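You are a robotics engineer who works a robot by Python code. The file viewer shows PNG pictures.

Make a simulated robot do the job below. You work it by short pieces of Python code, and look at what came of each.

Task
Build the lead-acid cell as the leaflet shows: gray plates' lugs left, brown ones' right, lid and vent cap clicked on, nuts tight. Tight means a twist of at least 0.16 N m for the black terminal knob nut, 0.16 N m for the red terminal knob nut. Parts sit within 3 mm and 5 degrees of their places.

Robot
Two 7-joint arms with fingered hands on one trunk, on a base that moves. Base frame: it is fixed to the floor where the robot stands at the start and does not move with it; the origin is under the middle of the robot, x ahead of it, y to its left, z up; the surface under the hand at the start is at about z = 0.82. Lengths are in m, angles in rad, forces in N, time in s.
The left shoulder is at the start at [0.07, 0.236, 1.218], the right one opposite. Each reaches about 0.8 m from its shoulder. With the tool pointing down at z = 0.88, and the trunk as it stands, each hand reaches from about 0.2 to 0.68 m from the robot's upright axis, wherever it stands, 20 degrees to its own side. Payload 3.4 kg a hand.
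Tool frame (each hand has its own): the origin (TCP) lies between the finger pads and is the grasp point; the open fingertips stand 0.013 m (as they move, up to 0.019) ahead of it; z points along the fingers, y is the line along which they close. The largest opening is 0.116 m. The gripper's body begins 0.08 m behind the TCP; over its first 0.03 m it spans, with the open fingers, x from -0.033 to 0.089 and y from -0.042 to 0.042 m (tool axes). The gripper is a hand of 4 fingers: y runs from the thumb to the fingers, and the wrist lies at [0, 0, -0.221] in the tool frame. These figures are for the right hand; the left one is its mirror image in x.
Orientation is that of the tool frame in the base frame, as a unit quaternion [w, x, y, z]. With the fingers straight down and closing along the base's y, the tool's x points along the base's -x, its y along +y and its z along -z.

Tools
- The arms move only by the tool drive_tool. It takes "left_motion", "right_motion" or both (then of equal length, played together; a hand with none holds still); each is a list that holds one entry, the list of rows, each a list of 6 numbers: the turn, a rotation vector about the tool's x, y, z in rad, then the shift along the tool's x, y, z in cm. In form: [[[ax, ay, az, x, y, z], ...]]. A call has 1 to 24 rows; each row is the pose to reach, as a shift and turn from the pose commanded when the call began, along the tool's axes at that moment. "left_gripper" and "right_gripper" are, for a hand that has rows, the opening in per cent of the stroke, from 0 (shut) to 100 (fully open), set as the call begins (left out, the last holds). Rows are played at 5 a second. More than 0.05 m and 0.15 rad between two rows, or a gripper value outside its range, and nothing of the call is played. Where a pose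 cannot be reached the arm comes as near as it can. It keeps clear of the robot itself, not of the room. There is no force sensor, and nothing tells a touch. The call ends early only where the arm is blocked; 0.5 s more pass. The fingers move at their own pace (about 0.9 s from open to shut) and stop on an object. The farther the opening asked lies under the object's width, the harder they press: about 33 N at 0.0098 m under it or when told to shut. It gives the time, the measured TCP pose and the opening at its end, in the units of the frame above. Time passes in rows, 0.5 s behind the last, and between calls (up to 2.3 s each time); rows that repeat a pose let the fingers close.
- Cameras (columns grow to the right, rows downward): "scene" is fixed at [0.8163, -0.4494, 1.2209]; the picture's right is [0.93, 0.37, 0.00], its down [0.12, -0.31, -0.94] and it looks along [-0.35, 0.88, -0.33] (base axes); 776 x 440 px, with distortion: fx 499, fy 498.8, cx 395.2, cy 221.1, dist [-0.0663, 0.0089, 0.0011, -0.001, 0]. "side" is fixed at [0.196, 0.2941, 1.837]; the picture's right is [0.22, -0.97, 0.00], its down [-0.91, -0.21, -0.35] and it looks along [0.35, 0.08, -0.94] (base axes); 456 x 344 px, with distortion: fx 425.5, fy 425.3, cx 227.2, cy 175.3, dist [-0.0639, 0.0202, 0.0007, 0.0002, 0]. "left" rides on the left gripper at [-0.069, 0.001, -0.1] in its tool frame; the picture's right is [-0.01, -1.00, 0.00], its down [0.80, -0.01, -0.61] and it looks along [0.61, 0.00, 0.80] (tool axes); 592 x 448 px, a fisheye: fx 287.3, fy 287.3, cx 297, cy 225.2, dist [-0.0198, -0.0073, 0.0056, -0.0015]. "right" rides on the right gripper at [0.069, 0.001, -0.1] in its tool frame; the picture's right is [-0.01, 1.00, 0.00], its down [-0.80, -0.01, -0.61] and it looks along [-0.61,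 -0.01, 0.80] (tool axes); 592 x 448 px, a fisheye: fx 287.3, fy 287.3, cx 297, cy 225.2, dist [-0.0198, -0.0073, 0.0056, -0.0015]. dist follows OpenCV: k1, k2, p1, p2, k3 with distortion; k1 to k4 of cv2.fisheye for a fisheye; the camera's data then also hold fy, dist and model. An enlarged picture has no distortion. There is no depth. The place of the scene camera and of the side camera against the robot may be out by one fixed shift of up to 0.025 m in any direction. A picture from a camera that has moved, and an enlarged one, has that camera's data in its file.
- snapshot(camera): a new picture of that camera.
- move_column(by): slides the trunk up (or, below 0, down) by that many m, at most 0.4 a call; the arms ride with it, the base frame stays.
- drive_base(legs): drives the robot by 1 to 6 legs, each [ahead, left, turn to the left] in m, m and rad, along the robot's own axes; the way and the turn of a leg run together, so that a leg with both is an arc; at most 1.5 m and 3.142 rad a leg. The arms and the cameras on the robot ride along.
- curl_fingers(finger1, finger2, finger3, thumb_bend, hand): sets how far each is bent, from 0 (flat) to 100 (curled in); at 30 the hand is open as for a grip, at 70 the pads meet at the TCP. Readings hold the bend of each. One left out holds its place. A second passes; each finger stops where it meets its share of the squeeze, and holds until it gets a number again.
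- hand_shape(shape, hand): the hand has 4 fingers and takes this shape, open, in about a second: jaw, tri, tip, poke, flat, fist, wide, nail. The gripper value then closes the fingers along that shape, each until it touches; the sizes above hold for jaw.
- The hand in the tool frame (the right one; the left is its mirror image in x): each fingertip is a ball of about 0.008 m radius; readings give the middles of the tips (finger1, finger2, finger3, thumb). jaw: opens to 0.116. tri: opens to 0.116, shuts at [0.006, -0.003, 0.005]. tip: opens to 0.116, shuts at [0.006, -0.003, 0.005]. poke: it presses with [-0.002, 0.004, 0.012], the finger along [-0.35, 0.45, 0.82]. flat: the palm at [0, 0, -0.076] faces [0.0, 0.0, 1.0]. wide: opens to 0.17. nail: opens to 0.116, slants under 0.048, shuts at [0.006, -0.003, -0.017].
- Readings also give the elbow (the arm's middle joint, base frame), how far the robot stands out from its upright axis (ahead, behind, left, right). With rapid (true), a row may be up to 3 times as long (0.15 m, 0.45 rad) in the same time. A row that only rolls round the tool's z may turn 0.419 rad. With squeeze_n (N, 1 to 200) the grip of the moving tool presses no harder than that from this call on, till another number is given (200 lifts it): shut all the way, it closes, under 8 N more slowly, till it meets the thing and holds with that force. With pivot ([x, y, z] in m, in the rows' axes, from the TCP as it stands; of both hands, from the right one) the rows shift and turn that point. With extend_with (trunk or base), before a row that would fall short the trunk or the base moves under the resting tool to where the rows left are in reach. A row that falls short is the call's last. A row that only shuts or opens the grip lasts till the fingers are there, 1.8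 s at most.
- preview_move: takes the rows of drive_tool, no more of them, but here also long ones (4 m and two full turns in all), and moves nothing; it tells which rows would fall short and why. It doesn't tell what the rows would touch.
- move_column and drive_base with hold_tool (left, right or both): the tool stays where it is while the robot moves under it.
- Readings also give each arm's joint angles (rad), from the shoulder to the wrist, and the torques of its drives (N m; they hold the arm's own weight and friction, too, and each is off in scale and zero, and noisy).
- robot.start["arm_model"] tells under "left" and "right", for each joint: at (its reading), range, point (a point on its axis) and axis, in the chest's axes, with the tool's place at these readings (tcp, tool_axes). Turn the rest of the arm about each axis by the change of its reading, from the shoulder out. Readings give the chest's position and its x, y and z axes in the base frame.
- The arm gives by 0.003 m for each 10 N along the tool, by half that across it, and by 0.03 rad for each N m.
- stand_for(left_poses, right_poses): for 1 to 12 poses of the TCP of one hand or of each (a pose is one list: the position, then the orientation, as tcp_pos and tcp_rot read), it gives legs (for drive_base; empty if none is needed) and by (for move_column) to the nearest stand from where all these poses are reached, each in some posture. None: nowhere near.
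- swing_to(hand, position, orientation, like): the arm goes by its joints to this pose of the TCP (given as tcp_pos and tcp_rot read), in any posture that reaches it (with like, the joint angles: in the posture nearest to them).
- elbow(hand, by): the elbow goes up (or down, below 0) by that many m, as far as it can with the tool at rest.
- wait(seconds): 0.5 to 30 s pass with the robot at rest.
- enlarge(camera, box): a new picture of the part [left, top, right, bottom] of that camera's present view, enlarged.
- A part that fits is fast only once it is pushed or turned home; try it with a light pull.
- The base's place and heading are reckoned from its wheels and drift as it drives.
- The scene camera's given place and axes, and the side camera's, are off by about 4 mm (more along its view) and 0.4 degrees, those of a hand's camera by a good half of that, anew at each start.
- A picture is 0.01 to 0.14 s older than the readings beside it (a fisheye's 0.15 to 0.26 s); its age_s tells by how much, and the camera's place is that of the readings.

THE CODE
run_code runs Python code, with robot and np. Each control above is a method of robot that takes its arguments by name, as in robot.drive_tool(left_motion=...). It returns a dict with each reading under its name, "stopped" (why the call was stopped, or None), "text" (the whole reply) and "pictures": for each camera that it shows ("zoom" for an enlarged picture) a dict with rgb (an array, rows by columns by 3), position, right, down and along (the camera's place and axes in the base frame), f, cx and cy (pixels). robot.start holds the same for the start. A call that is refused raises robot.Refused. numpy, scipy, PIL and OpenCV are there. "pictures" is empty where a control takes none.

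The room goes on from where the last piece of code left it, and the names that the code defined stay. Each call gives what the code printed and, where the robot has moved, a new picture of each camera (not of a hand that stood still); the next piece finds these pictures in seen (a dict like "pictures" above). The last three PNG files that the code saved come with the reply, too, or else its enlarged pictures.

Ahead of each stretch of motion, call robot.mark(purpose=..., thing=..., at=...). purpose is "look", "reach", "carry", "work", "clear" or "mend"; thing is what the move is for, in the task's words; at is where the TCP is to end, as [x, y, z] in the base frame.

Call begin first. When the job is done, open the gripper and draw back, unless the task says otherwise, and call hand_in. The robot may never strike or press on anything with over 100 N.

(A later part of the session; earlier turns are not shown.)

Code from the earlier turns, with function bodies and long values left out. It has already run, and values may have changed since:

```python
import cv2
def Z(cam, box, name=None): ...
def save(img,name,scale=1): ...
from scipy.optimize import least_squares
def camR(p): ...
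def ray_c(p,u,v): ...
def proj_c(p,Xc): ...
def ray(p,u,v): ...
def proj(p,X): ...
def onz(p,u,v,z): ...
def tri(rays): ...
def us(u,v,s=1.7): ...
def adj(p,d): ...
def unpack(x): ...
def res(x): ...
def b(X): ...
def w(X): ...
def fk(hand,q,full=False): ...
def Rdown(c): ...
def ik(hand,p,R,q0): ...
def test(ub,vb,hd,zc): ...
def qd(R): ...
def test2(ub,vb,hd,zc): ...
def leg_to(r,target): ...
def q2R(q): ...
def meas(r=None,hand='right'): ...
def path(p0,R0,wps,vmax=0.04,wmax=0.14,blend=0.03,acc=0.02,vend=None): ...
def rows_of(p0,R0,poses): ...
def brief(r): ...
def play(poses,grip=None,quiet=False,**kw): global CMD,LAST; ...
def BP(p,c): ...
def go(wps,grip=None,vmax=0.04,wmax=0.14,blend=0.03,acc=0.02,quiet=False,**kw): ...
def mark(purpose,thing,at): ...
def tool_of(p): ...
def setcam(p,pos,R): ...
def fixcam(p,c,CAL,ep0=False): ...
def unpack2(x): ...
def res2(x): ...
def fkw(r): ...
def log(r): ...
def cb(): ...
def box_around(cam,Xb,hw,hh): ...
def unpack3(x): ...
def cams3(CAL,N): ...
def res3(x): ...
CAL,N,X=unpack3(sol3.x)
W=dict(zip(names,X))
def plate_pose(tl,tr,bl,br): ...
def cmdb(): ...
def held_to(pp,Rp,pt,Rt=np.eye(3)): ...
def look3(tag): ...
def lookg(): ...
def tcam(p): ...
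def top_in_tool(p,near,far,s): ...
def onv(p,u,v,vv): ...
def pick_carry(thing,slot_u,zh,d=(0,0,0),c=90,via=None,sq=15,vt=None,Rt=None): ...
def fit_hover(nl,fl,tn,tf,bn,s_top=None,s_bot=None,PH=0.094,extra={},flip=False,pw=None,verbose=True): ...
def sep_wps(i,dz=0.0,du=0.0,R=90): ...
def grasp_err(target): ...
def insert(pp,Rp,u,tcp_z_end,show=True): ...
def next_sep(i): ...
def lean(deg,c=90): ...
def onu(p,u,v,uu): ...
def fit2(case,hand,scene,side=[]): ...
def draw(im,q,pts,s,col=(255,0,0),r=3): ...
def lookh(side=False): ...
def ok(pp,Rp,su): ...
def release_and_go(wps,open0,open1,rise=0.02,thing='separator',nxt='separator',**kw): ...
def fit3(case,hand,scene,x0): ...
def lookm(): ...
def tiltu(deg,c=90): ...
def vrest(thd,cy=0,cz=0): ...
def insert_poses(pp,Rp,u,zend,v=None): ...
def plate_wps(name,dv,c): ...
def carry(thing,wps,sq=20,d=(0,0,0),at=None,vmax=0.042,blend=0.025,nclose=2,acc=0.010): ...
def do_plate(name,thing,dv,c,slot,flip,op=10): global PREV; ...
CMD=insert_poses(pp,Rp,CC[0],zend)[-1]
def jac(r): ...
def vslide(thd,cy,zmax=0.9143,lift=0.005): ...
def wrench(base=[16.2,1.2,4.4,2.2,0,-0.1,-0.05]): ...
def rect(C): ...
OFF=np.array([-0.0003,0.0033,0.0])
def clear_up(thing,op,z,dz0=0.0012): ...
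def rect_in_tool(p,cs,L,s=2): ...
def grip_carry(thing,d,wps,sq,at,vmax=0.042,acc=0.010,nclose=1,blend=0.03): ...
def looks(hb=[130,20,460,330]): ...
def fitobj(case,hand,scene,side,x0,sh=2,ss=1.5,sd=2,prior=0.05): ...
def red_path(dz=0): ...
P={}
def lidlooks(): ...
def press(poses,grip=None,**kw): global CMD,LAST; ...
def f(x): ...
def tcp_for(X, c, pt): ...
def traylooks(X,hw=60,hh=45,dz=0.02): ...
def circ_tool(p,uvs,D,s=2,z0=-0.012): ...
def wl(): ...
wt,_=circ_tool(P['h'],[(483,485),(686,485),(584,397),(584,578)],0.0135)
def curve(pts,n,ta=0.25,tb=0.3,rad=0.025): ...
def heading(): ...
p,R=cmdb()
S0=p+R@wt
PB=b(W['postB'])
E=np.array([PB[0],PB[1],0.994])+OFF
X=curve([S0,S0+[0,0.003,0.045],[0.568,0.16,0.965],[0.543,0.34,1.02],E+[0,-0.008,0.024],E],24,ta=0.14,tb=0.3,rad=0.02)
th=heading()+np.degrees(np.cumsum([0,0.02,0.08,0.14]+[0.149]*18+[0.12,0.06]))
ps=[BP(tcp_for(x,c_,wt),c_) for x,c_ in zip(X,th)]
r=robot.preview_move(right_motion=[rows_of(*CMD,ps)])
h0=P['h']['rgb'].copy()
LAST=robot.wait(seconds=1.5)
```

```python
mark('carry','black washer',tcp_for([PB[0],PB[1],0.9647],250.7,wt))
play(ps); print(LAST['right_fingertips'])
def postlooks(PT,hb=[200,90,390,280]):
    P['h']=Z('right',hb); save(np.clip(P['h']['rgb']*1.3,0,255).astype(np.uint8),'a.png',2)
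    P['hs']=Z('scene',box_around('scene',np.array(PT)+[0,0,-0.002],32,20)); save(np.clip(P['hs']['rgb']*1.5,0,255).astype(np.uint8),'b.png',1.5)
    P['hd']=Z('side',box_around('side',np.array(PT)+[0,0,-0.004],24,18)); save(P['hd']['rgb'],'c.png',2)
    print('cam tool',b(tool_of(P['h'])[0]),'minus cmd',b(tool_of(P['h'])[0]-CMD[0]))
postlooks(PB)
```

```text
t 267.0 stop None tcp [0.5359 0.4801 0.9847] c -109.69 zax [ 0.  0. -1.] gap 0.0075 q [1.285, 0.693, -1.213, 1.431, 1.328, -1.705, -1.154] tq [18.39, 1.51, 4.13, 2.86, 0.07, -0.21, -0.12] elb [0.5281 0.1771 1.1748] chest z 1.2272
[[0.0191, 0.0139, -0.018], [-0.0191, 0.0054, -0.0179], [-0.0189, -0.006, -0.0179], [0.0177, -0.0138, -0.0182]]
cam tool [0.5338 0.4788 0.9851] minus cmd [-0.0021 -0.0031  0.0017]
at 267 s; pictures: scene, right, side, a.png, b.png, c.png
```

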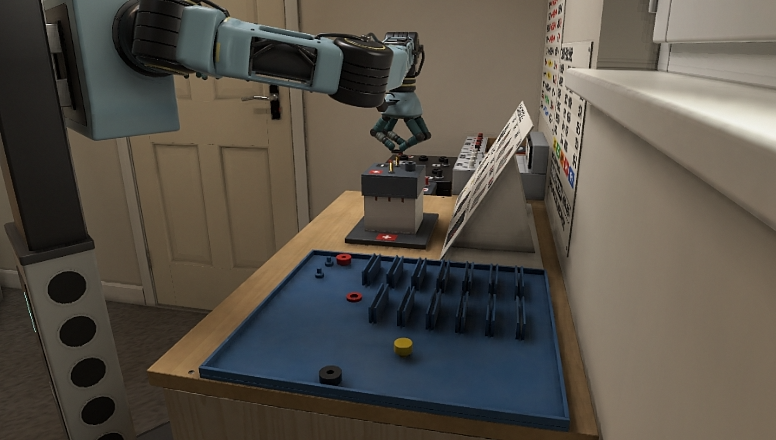

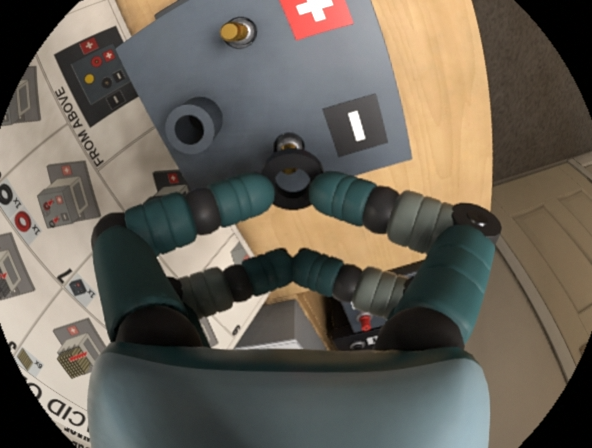

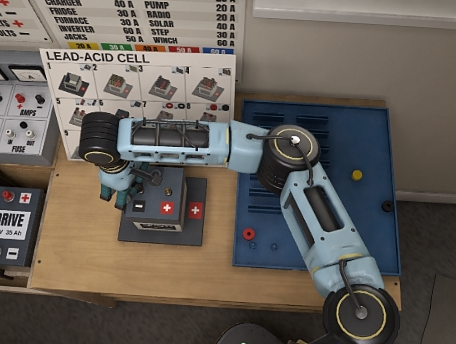

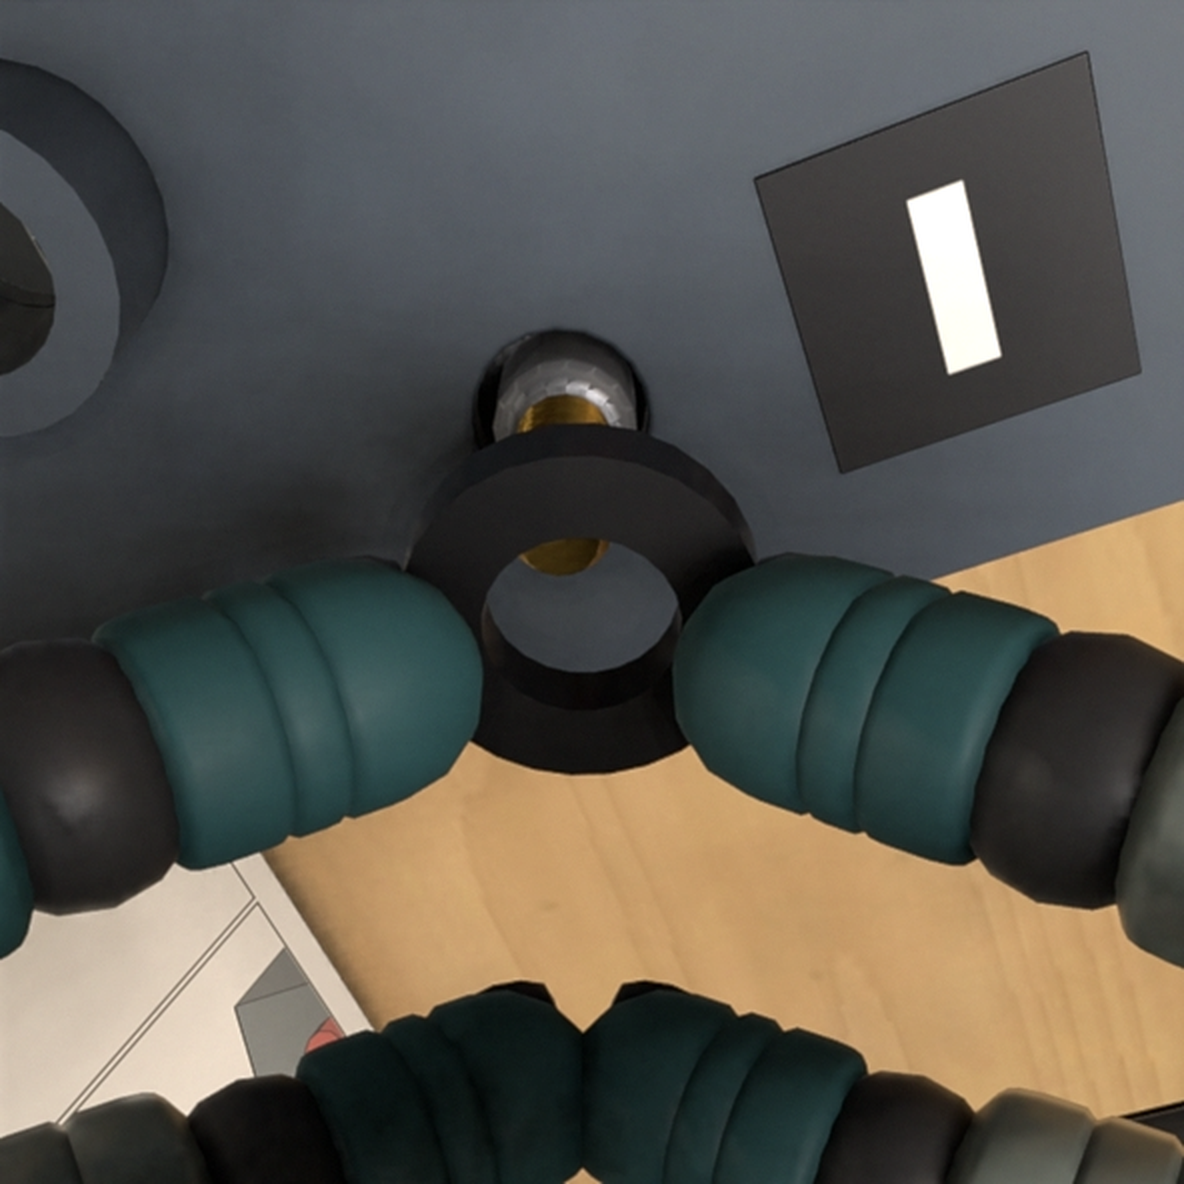

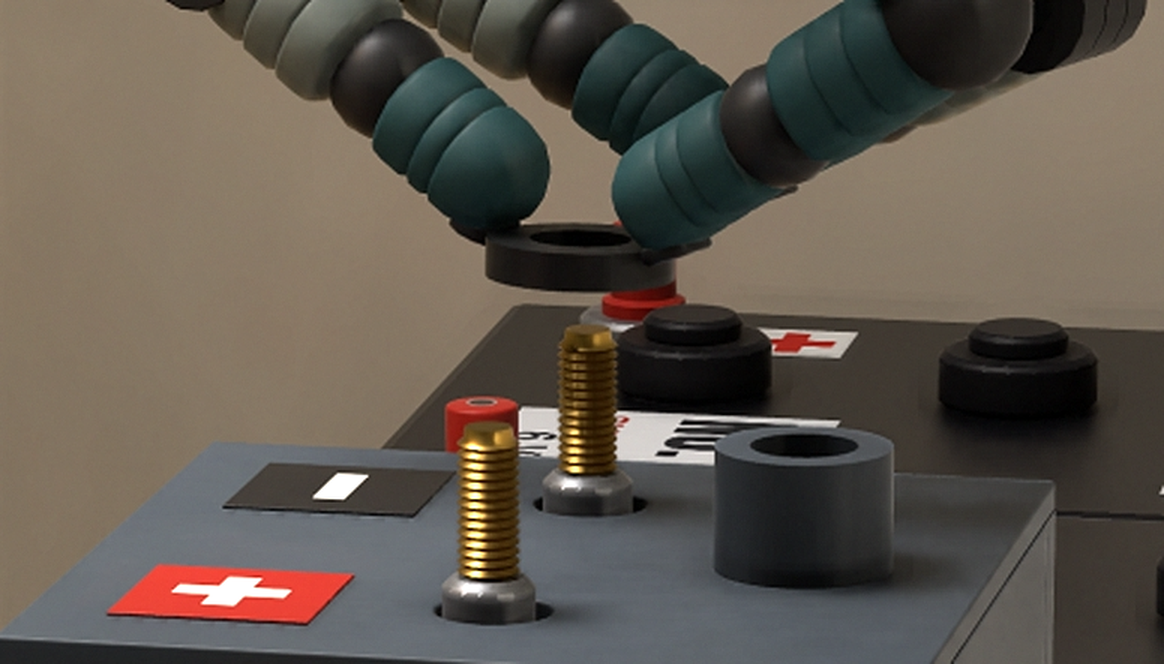

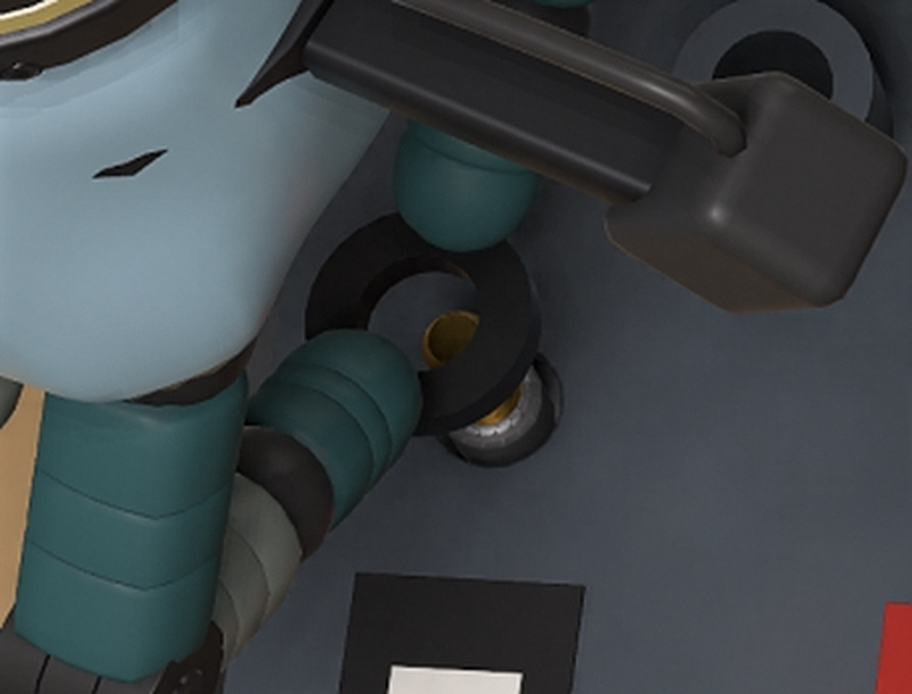

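```python
def tri3(h=None,s=None,d=None,H=None,ss=1.5):
    H=H or fixcam(P['h'],'R',CAL); Sq=adj(P['hs'],CAL['S']); Dq=adj(P['hd'],CAL['D'])
    A=np.zeros((3,3)); y=np.zeros(3)
    for cam,uv,sc in ((H,h,2),(Sq,s,ss),(Dq,d,2)):
        if uv is None: continue
        o,dd=ray(cam,*us(*uv,sc)); dd=dd/np.linalg.norm(dd); M=np.eye(3)-np.outer(dd,dd); A+=M; y+=M@o
    return b(np.linalg.solve(A,y))
wq=tri3(None,(581,238),(420,315)); pq=tri3(None,(588,331),(452,340)); print(wq,pq,(wq-pq)*1000)
c=tcam(P['h']); 
wt2=onz(c,*us(582,623,2),-0.0108); print('washer in tool',wt2)
zt=-0.0108+(wq[2]-pq[2]); print('post top in tool',onz(c,*us(560,540,2),zt),'minus label',onz(c,*us(954,277,2),zt+0.0225))
H0=fixcam(P['h'],'R',CAL); print(b(onz(H0,*us(954,277,2),0.9605)),b(W['lminus']))
```

```text
[0.5285 0.4621 0.9951] [0.5297 0.4612 0.983 ] [-1.2395  0.9674 12.0548]
washer in tool [ 0.019   0.0002 -0.0108]
post top in tool [ 0.0193 -0.0016  0.0013] minus label [0.0312 0.0299 0.0238]
[0.495  0.4597 0.9605] [0.4961 0.4609 0.9605]
at 267 s; pictures: none, as the robot has not moved
```

```python
BASE=np.array(LAST['right_joint torques'])
p,R=cmdb(); p1=p+[0.0013,-0.0008,-0.005]; p2=p+[0.0013,-0.0008,-0.0287]
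mark('carry','black washer',p2)
press(path(*CMD,[BP(p1,R),BP(p2,R)],vmax=0.007,acc=0.004,blend=0.002))
print(LAST['right_fingertips'])
postlooks(PB-[0,0,0.01])
```

```text
t 268.6 stop None tcp [0.5365 0.4783 0.9556] c -109.69 zax [ 0.  0. -1.] gap 0.0077 q [1.234, 0.698, -1.227, 1.426, 1.299, -1.648, -1.164] tq [17.48, 1.74, 3.36, 2.75, -0.04, -0.25, 0.04] elb [0.5277 0.1702 1.1621] chest z 1.2272
meas-cmd [-0.6367 -2.8617  0.9616] wrench [-0.7182 -1.1499 -1.949   0.1935 -0.3034 -0.1524]
[[0.0191, 0.0139, -0.018], [-0.0191, 0.0054, -0.0179], [-0.0189, -0.006, -0.0179], [0.0177, -0.0138, -0.0182]]
cam tool [0.5362 0.4753 0.9559] minus cmd [-0.001  -0.0059  0.0012]
at 269 s; pictures: scene, right, side, a.png, b.png, c.png
```

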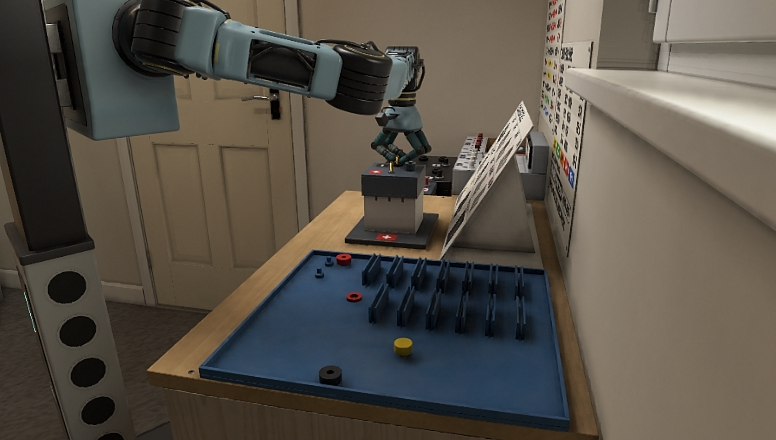

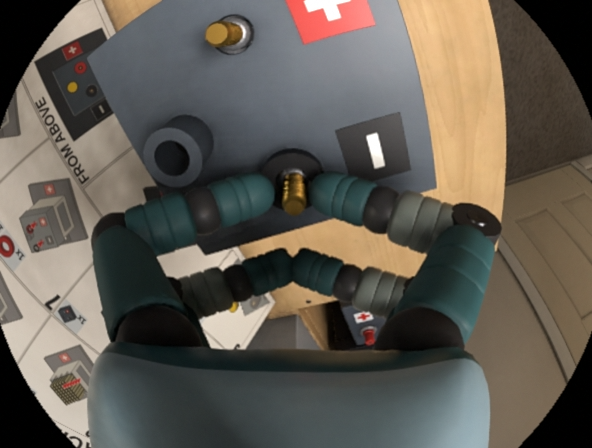

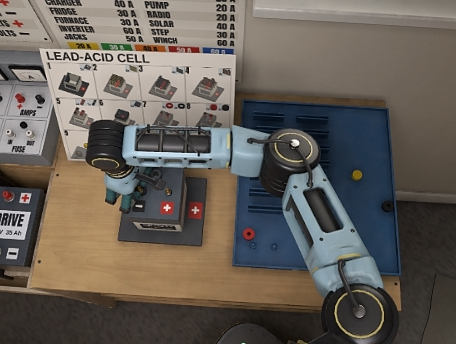

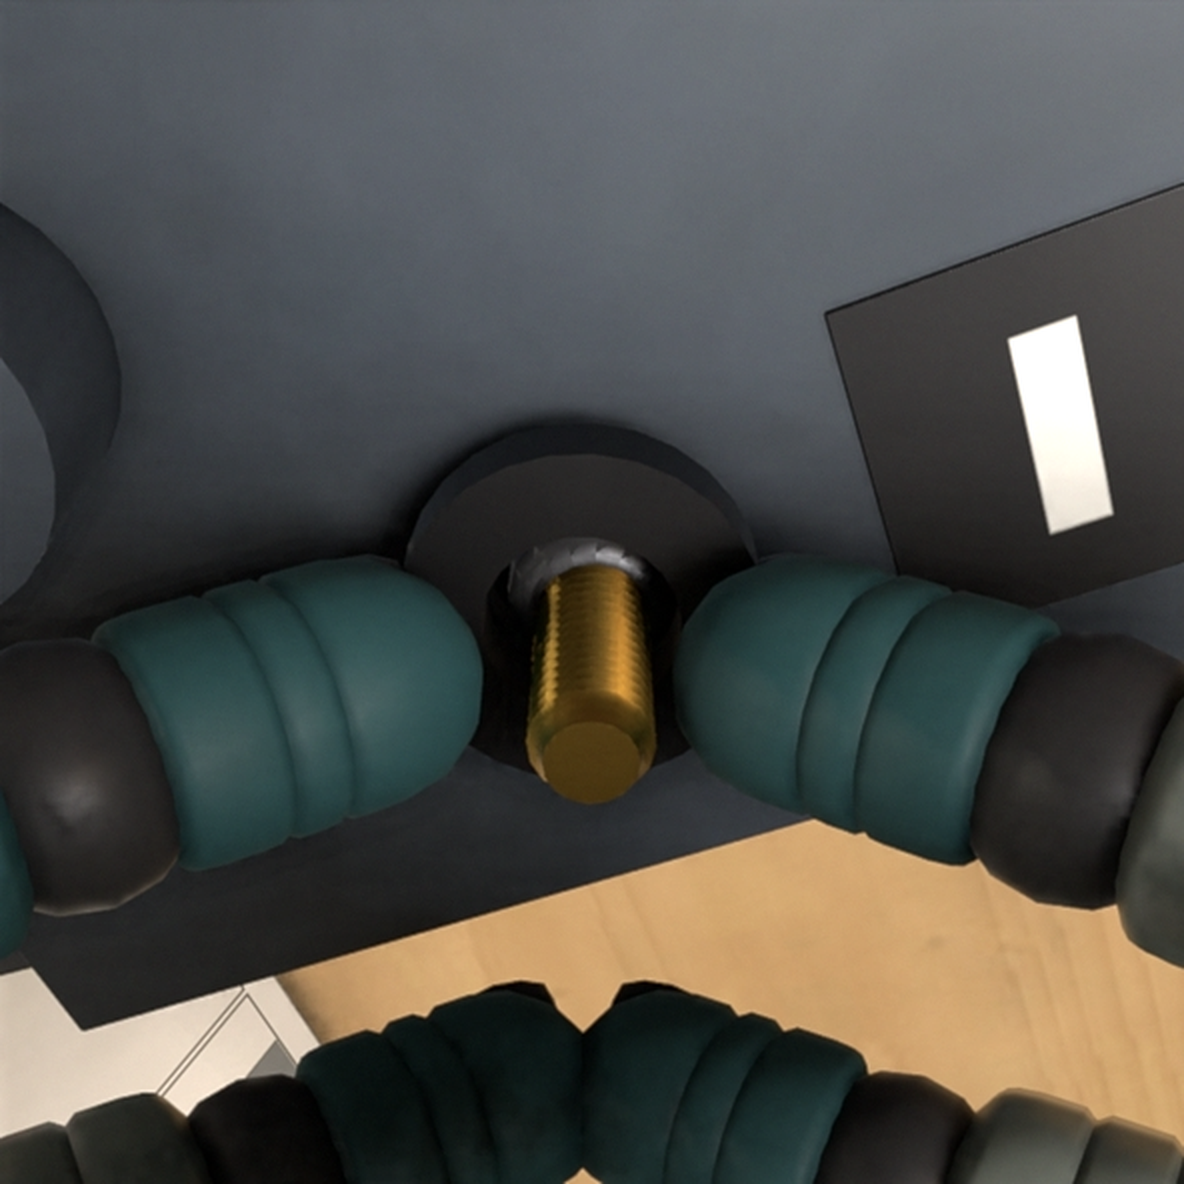

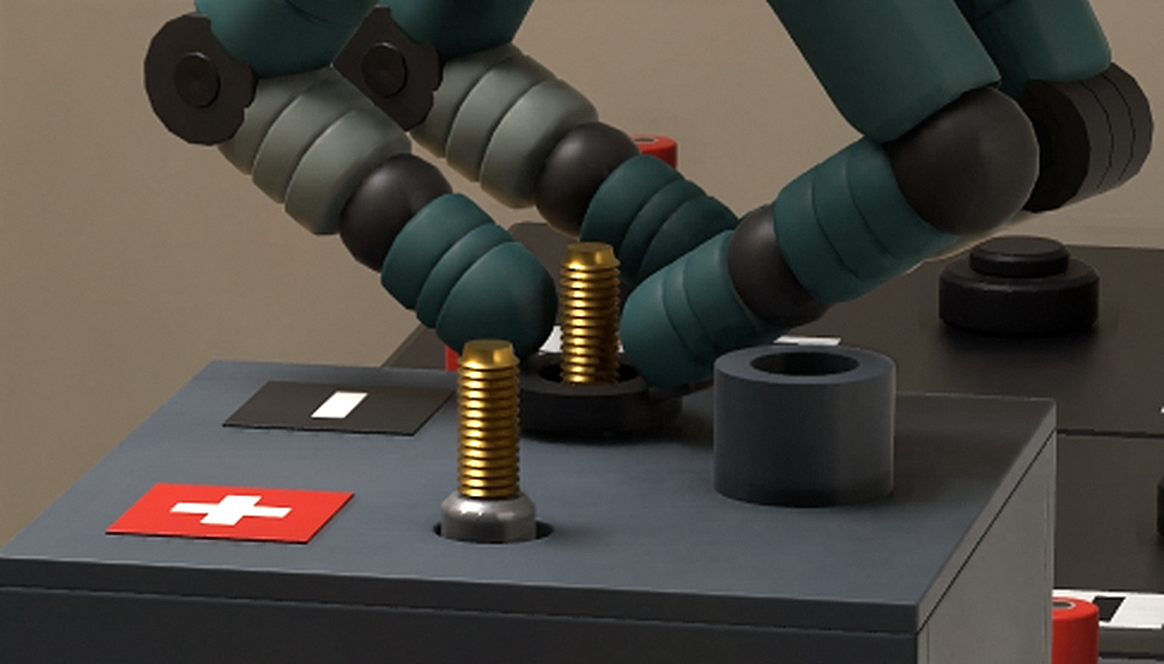

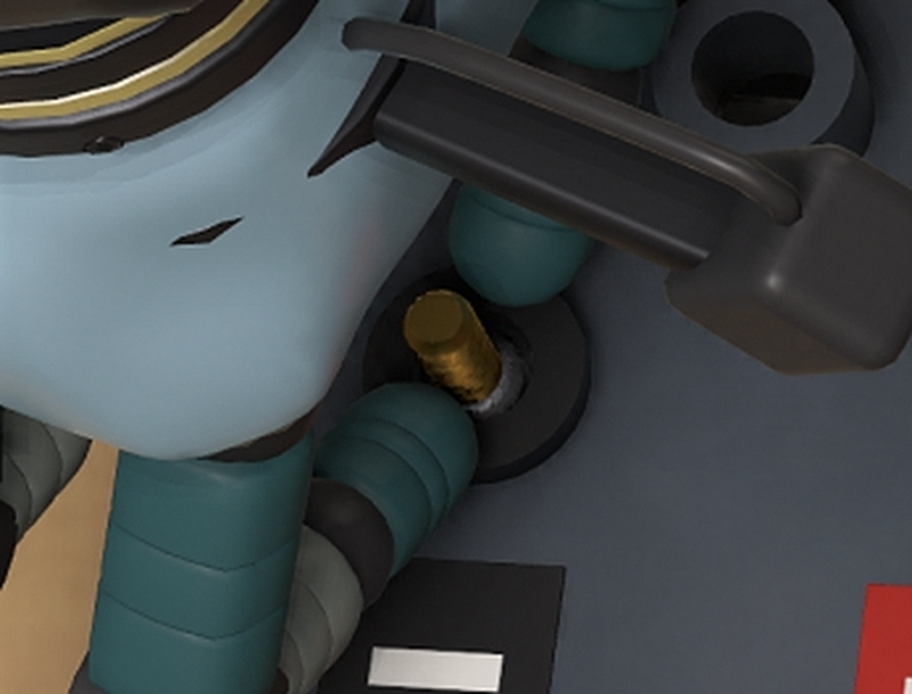

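```python
p,R=cmdb(); rw=b(W['rwash']); BPt=np.array([-0.0189,0,-0.0112])
g=tcp_for([rw[0],rw[1],0.8320],220,BPt)+[0.0001,0.0031,0]; print(g)
mark('clear','black washer',p+[0,0,0.035])
first=BP(p+[0,0,-0.0010],R)
up=path(*first,[BP(p+[0,0,0.034],R)],vmax=0.02,acc=0.012)
play([first,first]+up,grip=23,quiet=True)
zz=Z('scene',box_around('scene',PB+[0,0,-0.012],32,20)); save(np.clip(zz['rgb']*1.5,0,255).astype(np.uint8),'c.png',1.3)
mark('reach','red washer',g)
wps=[([0.535,0.36,1.0],243),(g+[0,0.06,0.10],224),(g+[0,0,0.045],220),(g,220)]
ps=path(*CMD,[BP(*x) for x in wps],vmax=0.036,wmax=0.145,acc=0.008,blend=0.018)
r=robot.preview_move(right_motion=[rows_of(*CMD,ps)]); print(len(ps),r['text'].split('\n')[0]); assert 'every row' in r['text']
for pp,RR in ps: print(b(pp))
```

```text
[0.5213 0.0898 0.8208]
18 every row is in reach
[0.5371 0.4773 0.989 ]
[0.5369 0.4658 0.9901]
[0.5365 0.4467 0.9919]
[0.5361 0.4199 0.9944]
[0.5355 0.3862 0.9975]
[0.5344 0.3517 0.9962]
[0.5323 0.3186 0.9844]
[0.5302 0.2857 0.972 ]
[0.528  0.2527 0.9596]
[0.5259 0.2198 0.9472]
[0.5237 0.1868 0.9347]
[0.5218 0.1544 0.9213]
[0.5213 0.127  0.8999]
[0.5213 0.1021 0.8769]
[0.5213 0.0906 0.855 ]
[0.5213 0.0898 0.8362]
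[0.5213 0.0898 0.8246]
[0.5213 0.0898 0.8208]
at 270 s; pictures: scene, right, side, c.png
```

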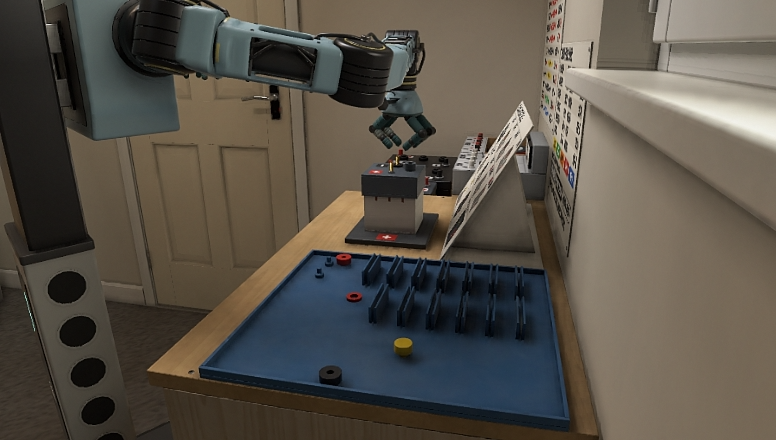

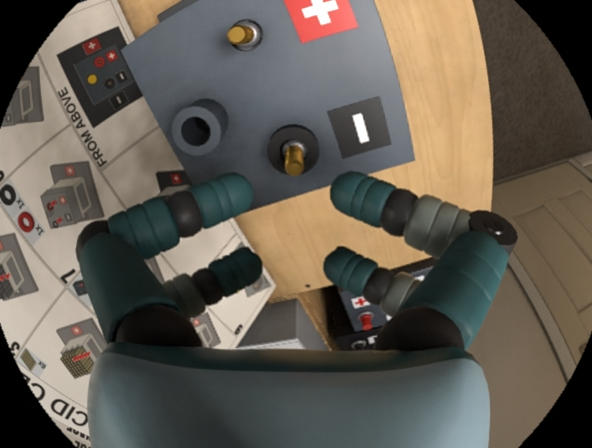

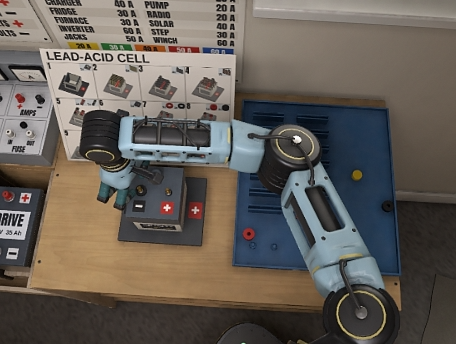

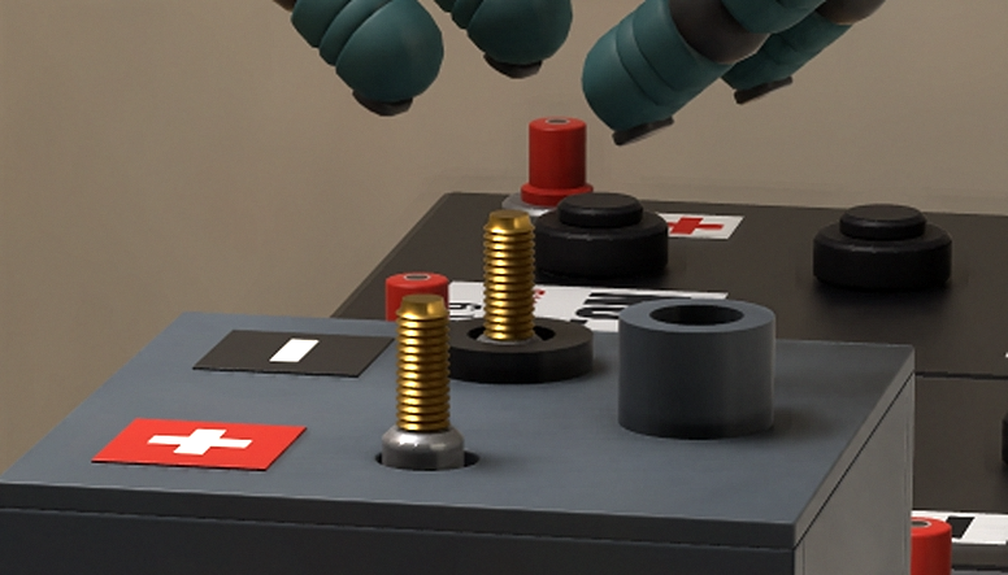

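```python
play(ps,grip=29); print(LAST['right_fingertips'])
def wl2(X):
    P['h']=Z('right',[200,160,390,350]); save(np.clip(P['h']['rgb']*1.6,0,255).astype(np.uint8),'a.png',2)
    P['zz']=Z('scene',box_around('scene',np.array(X)+[-0.004,-0.004,0.006],30,20))
    save(np.clip(P['zz']['rgb']*2.0,0,255).astype(np.uint8),'b.png',1.5)
    print('cam tool',b(tool_of(P['h'])[0]),'minus cmd',b(tool_of(P['h'])[0]-CMD[0]))
wl2(rw)
```

```text
t 275.1 stop None tcp [0.5214 0.0873 0.8197] c -139.74 zax [-0.0033 -0.003  -1.    ] gap 0.0339 q [0.796, 1.915, -1.67, 2.236, 1.187, -0.771, -0.84] tq [1.66, 5.36, 2.46, 2.61, -0.06, -0.27, 0.02] elb [ 0.4674 -0.1102  1.2658] chest z 1.2233
[[0.0193, 0.0244, -0.0167], [-0.0194, 0.024, -0.0173], [-0.0195, -0.0251, -0.0169], [0.0184, -0.0239, -0.0168]]
cam tool [0.5216 0.0865 0.8186] minus cmd [ 0.0002 -0.0033 -0.0022]
at 275 s; pictures: scene, right, side, a.png, b.png
```

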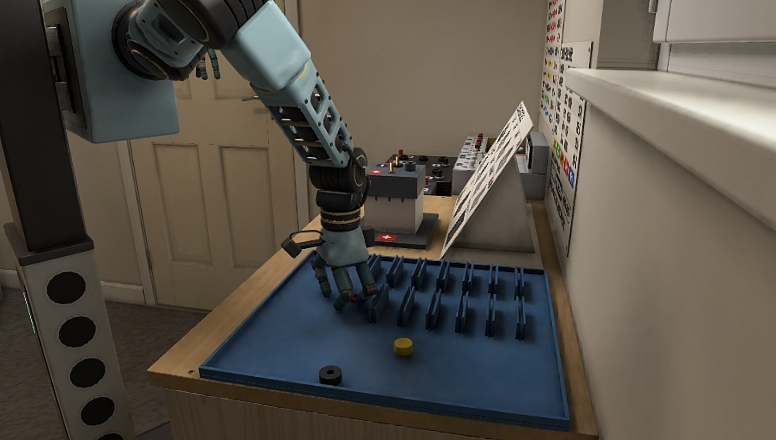

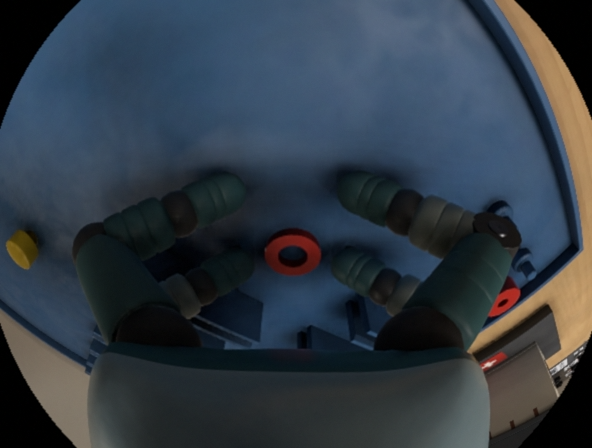

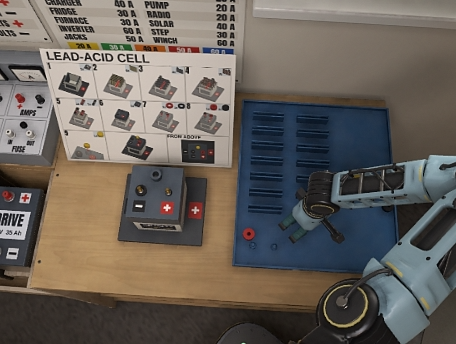

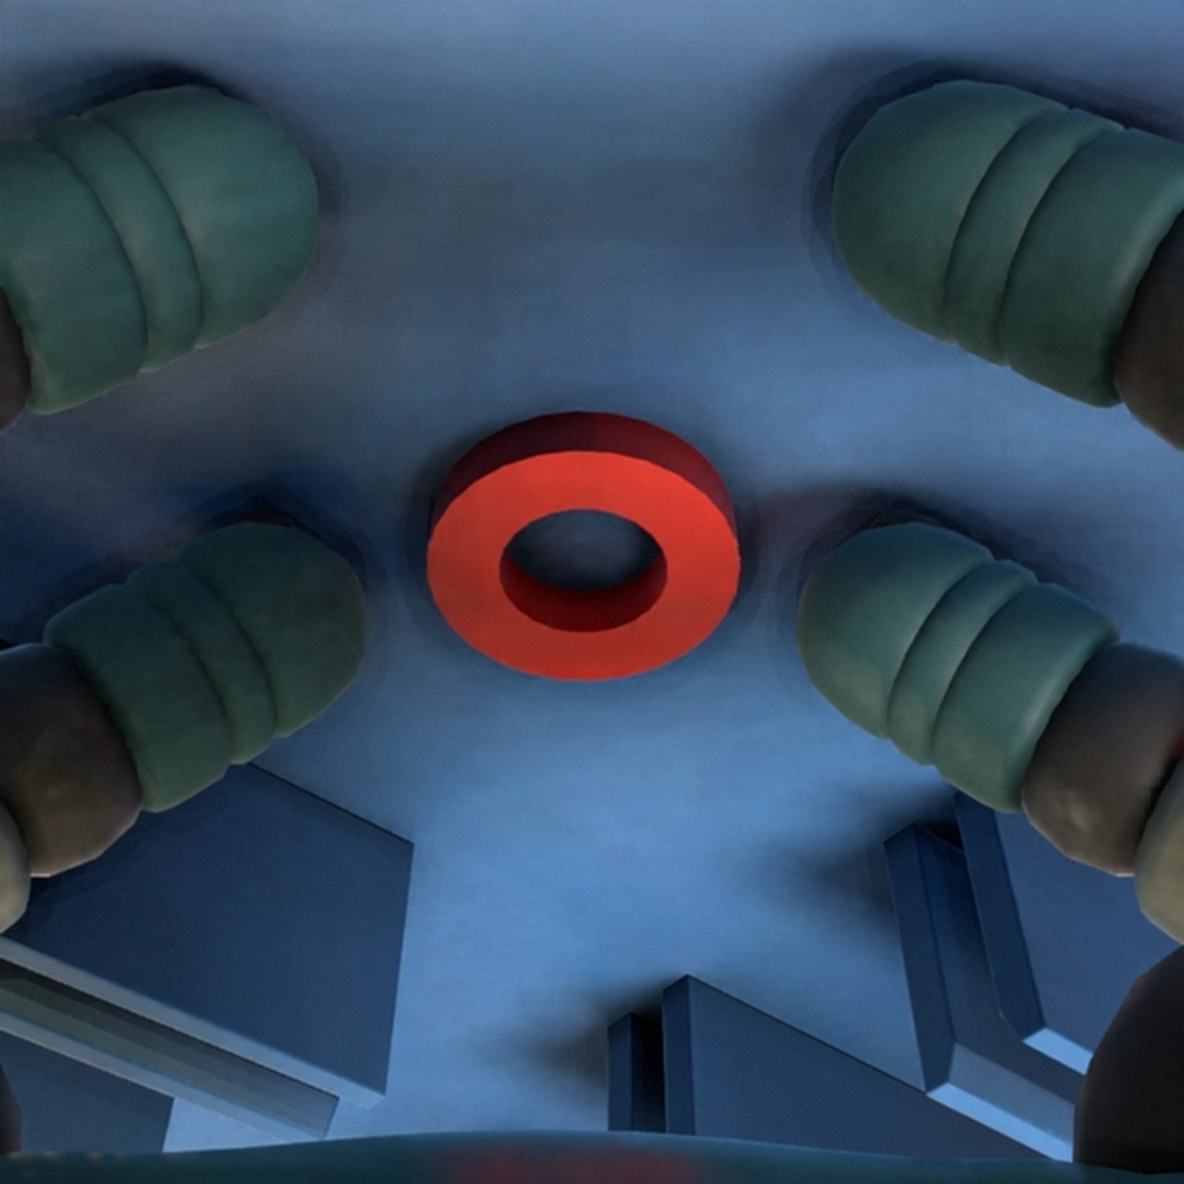

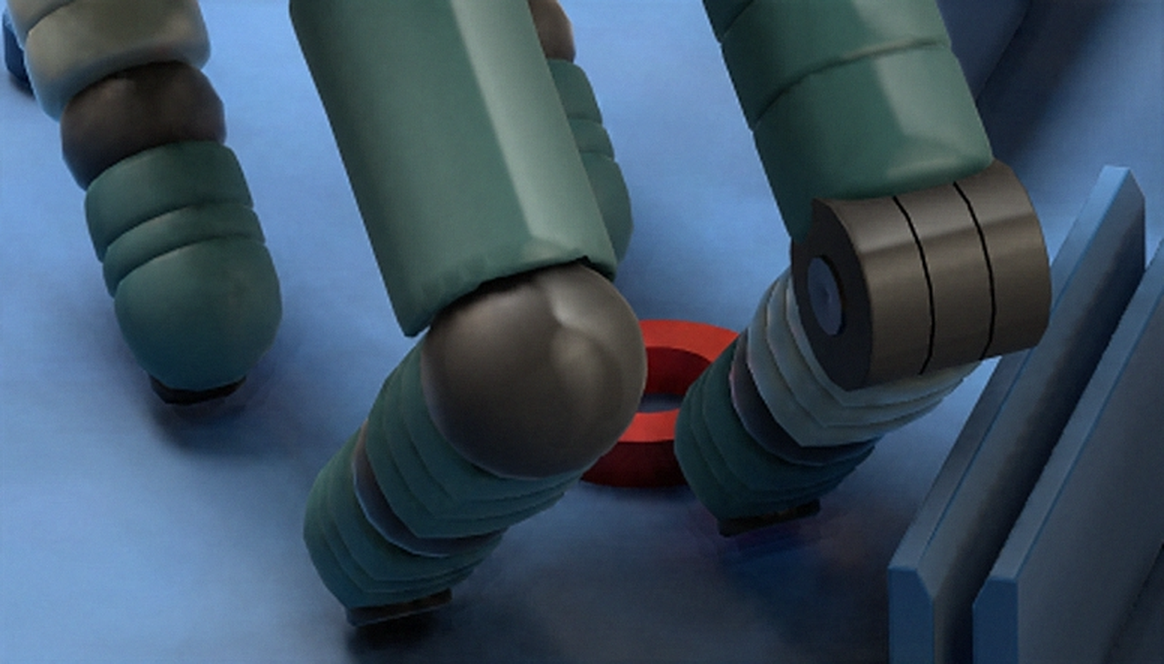

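```python
def circ_tool(p,uvs,D,s=2,z0=-0.012,x0=0.018):
    c=tcam(p)
    def f(x): return [np.linalg.norm(onz(c,*us(*uv,s),x[2])[:2]-x[:2])-D/2 for uv in uvs]
    r=least_squares(f,[x0,0,z0],x_scale=0.001); return r.x,np.round(r.fun*1000,2)
print(circ_tool(P['h'],[(427,570),(740,570),(583,451),(583,681)],0.0249,x0=-0.019))
print(circ_tool(P['h'],[(500,572),(667,572),(583,509),(583,632)],0.0135,x0=-0.019))
c=tcam(P['h'])
print('balls back',onz(c,*us(263,622,2),-0.0172),onz(c,*us(902,622,2),-0.0172))
# sub-pixel edge fit on the red top face
im=P['h']['rgb'].astype(float); red=im[...,0]-im[...,2]
m=(red>0.55*np.percentile(red[260:330,220:360],80)).astype(np.uint8)
cs,hi=cv2.findContours(m,cv2.RETR_CCOMP,cv2.CHAIN_APPROX_NONE); cs=sorted(cs,key=len)[-2:]
for cc,D in zip(cs,(0.0135,0.0249)):
    print(len(cc),circ_tool(P['h'],[tuple(q[0]) for q in cc[::4]],D,s=1,x0=-0.019)[0])
```

```text
(array([-0.017 , -0.0002, -0.0129]), array([-0.03, -0.03,  0.03,  0.03]))
(array([-0.0181, -0.0003, -0.0117]), array([-0.03, -0.03,  0.03,  0.03]))
balls back [-0.0179 -0.0251 -0.0172] [-0.0183  0.0246 -0.0172]
211 [-0.0209 -0.0003 -0.0082]
421 [-0.0164 -0.     -0.0131]
at 275 s; pictures: none, as the robot has not moved
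```

```python
BASE=np.array(LAST['right_joint torques'])
p,R=cmdb(); p=p+R@np.array([0.0006,-0.0001,-0.0010])
press([BP(p,R)]*5,grip=0,squeeze_n=7); print(LAST['right_fingertips'],LAST['right_bend'])
wl2(rw)
```

```text
t 276.6 stop None tcp [0.5204 0.0855 0.8208] c -139.74 zax [-0.0033 -0.003  -1.    ] gap 0.0011 q [0.796, 1.92, -1.669, 2.241, 1.189, -0.773, -0.841] tq [1.54, 5.22, 2.03, 1.89, 0.09, -0.22, -0.05] elb [ 0.4677 -0.1102  1.2676] chest z 1.2233
meas-cmd [-0.4915 -3.8343 -1.    ] wrench [ 2.7395 -0.6343 -2.6088  0.2639  0.8719  0.0509]
[[0.0187, 0.0077, -0.0178], [-0.0189, 0.0141, -0.0174], [-0.0183, -0.0144, -0.0166], [0.0181, -0.0054, -0.0172]] [75.0, 72.0, 71.0, 56.0]
cam tool [0.5207 0.0849 0.821 ] minus cmd [-0.0003 -0.0045 -0.0008]
at 277 s; pictures: scene, right, side, a.png, b.png
```

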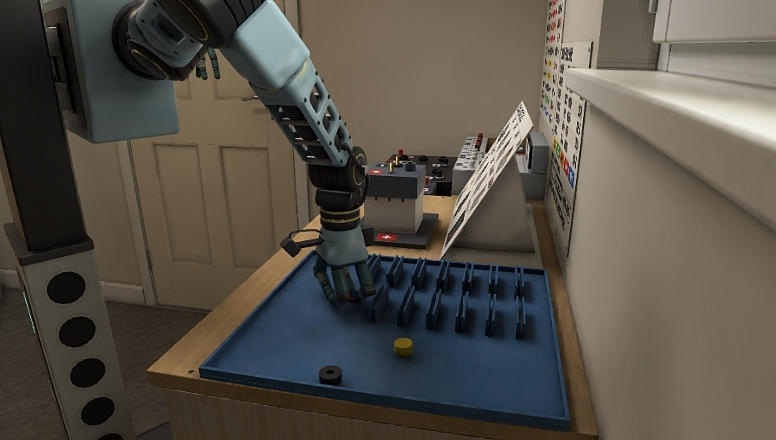

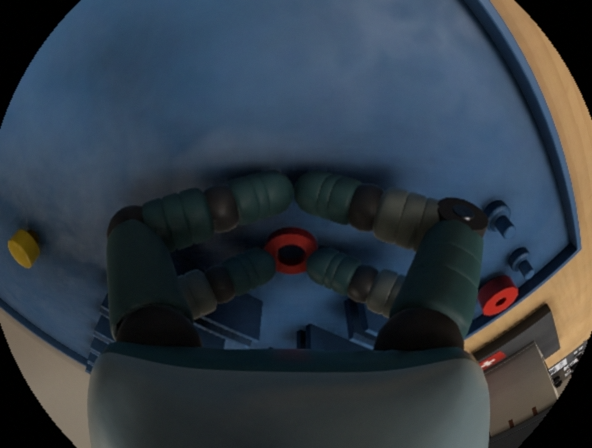

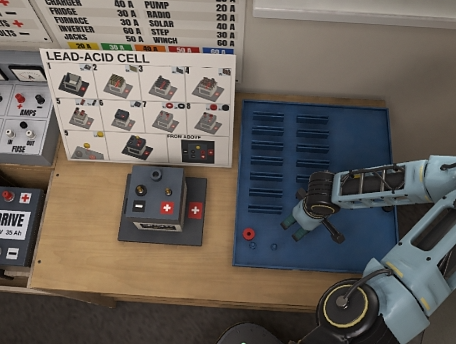

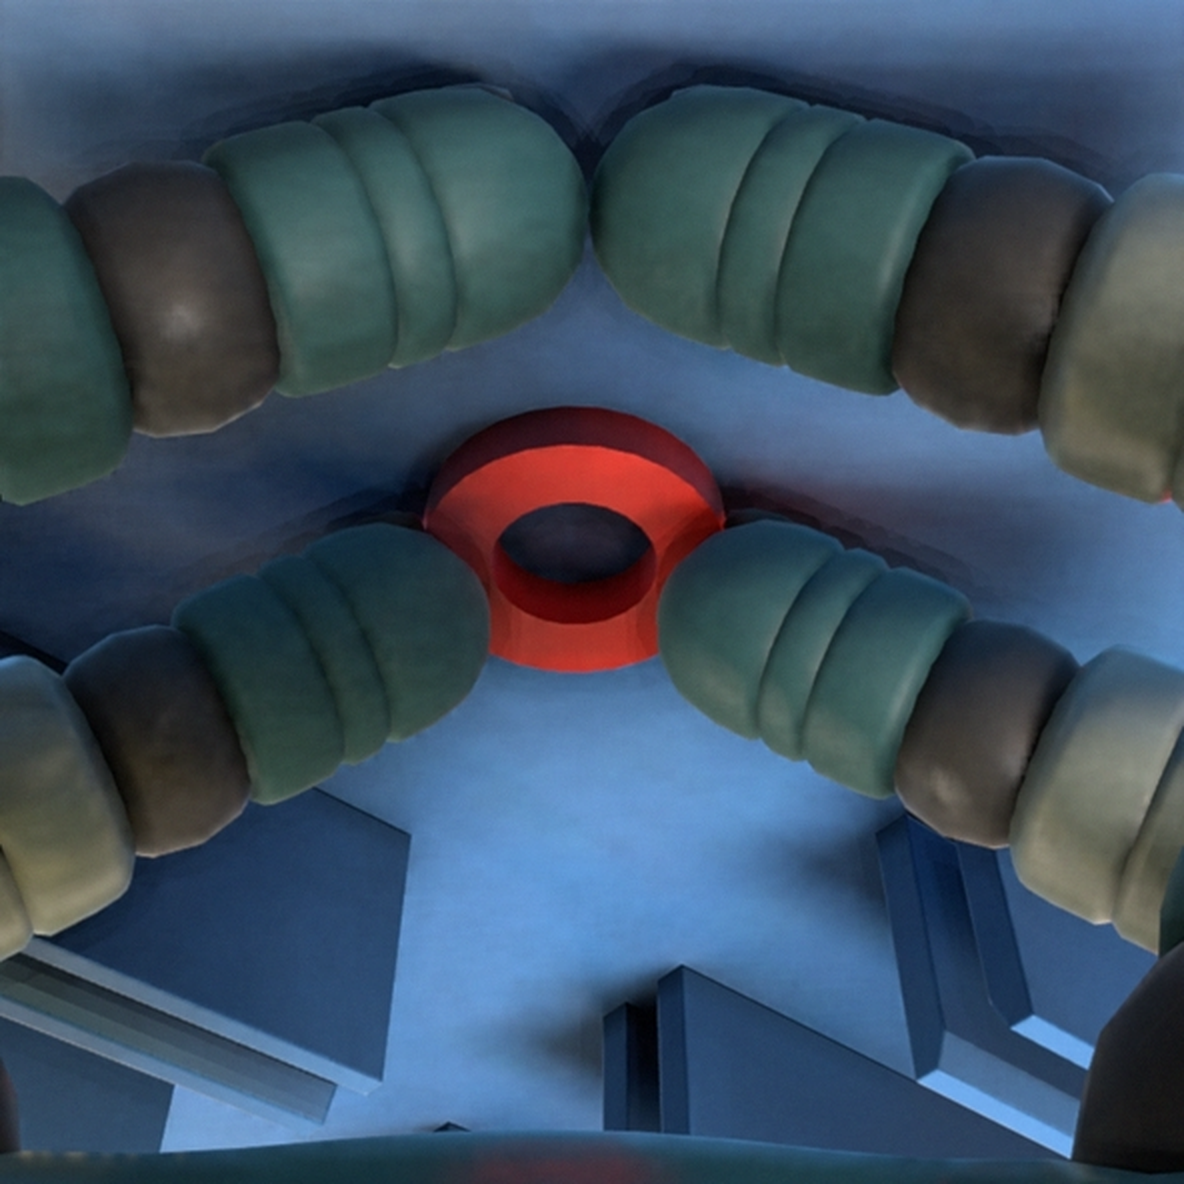

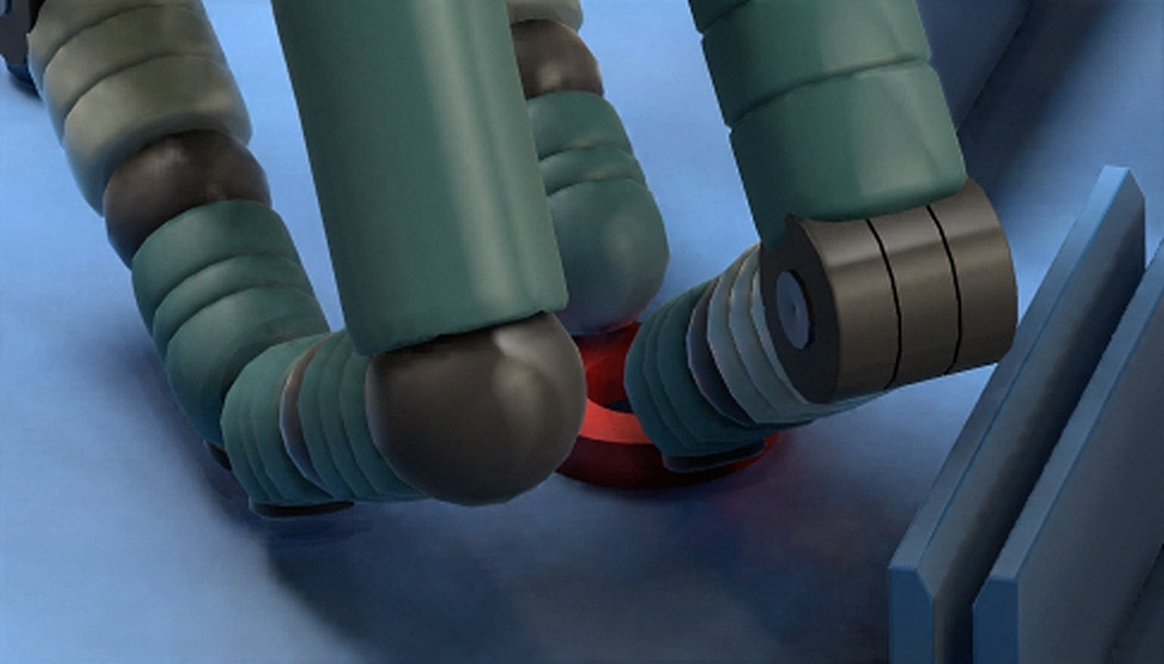

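```python
p,R=cmdb(); h0=P['h']['rgb'].copy()
mark('carry','red washer',[0.523,0.383,0.954])
press([BP(p+[0,0,dz],R) for dz in (0.001,0.0025,0.005,0.009)]); print(LAST['right_fingertips'],LAST['right_bend'])
wl2(rw)
```

```text
t 277.9 stop None tcp [0.5199 0.0854 0.8304] c -139.74 zax [-0.0033 -0.003  -1.    ] gap 0.0035 q [0.799, 1.95, -1.649, 2.265, 1.211, -0.791, -0.859] tq [1.95, 5.74, 2.39, 2.14, 0.11, -0.23, -0.06] elb [ 0.4633 -0.1159  1.2732] chest z 1.2233
meas-cmd [-1.0175 -3.9501 -0.4   ] wrench [ 2.2619 -1.2755  0.6696  0.4309  0.7891  0.0466]
[[0.0197, 0.0071, -0.0188], [-0.0194, 0.0137, -0.0173], [-0.0197, -0.0152, -0.0182], [0.018, -0.0059, -0.0191]] [76.0, 72.0, 71.0, 55.0]
cam tool [0.5207 0.0847 0.831 ] minus cmd [-0.0003 -0.0046  0.0002]
at 278 s; pictures: scene, right, side, a.png, b.png
```

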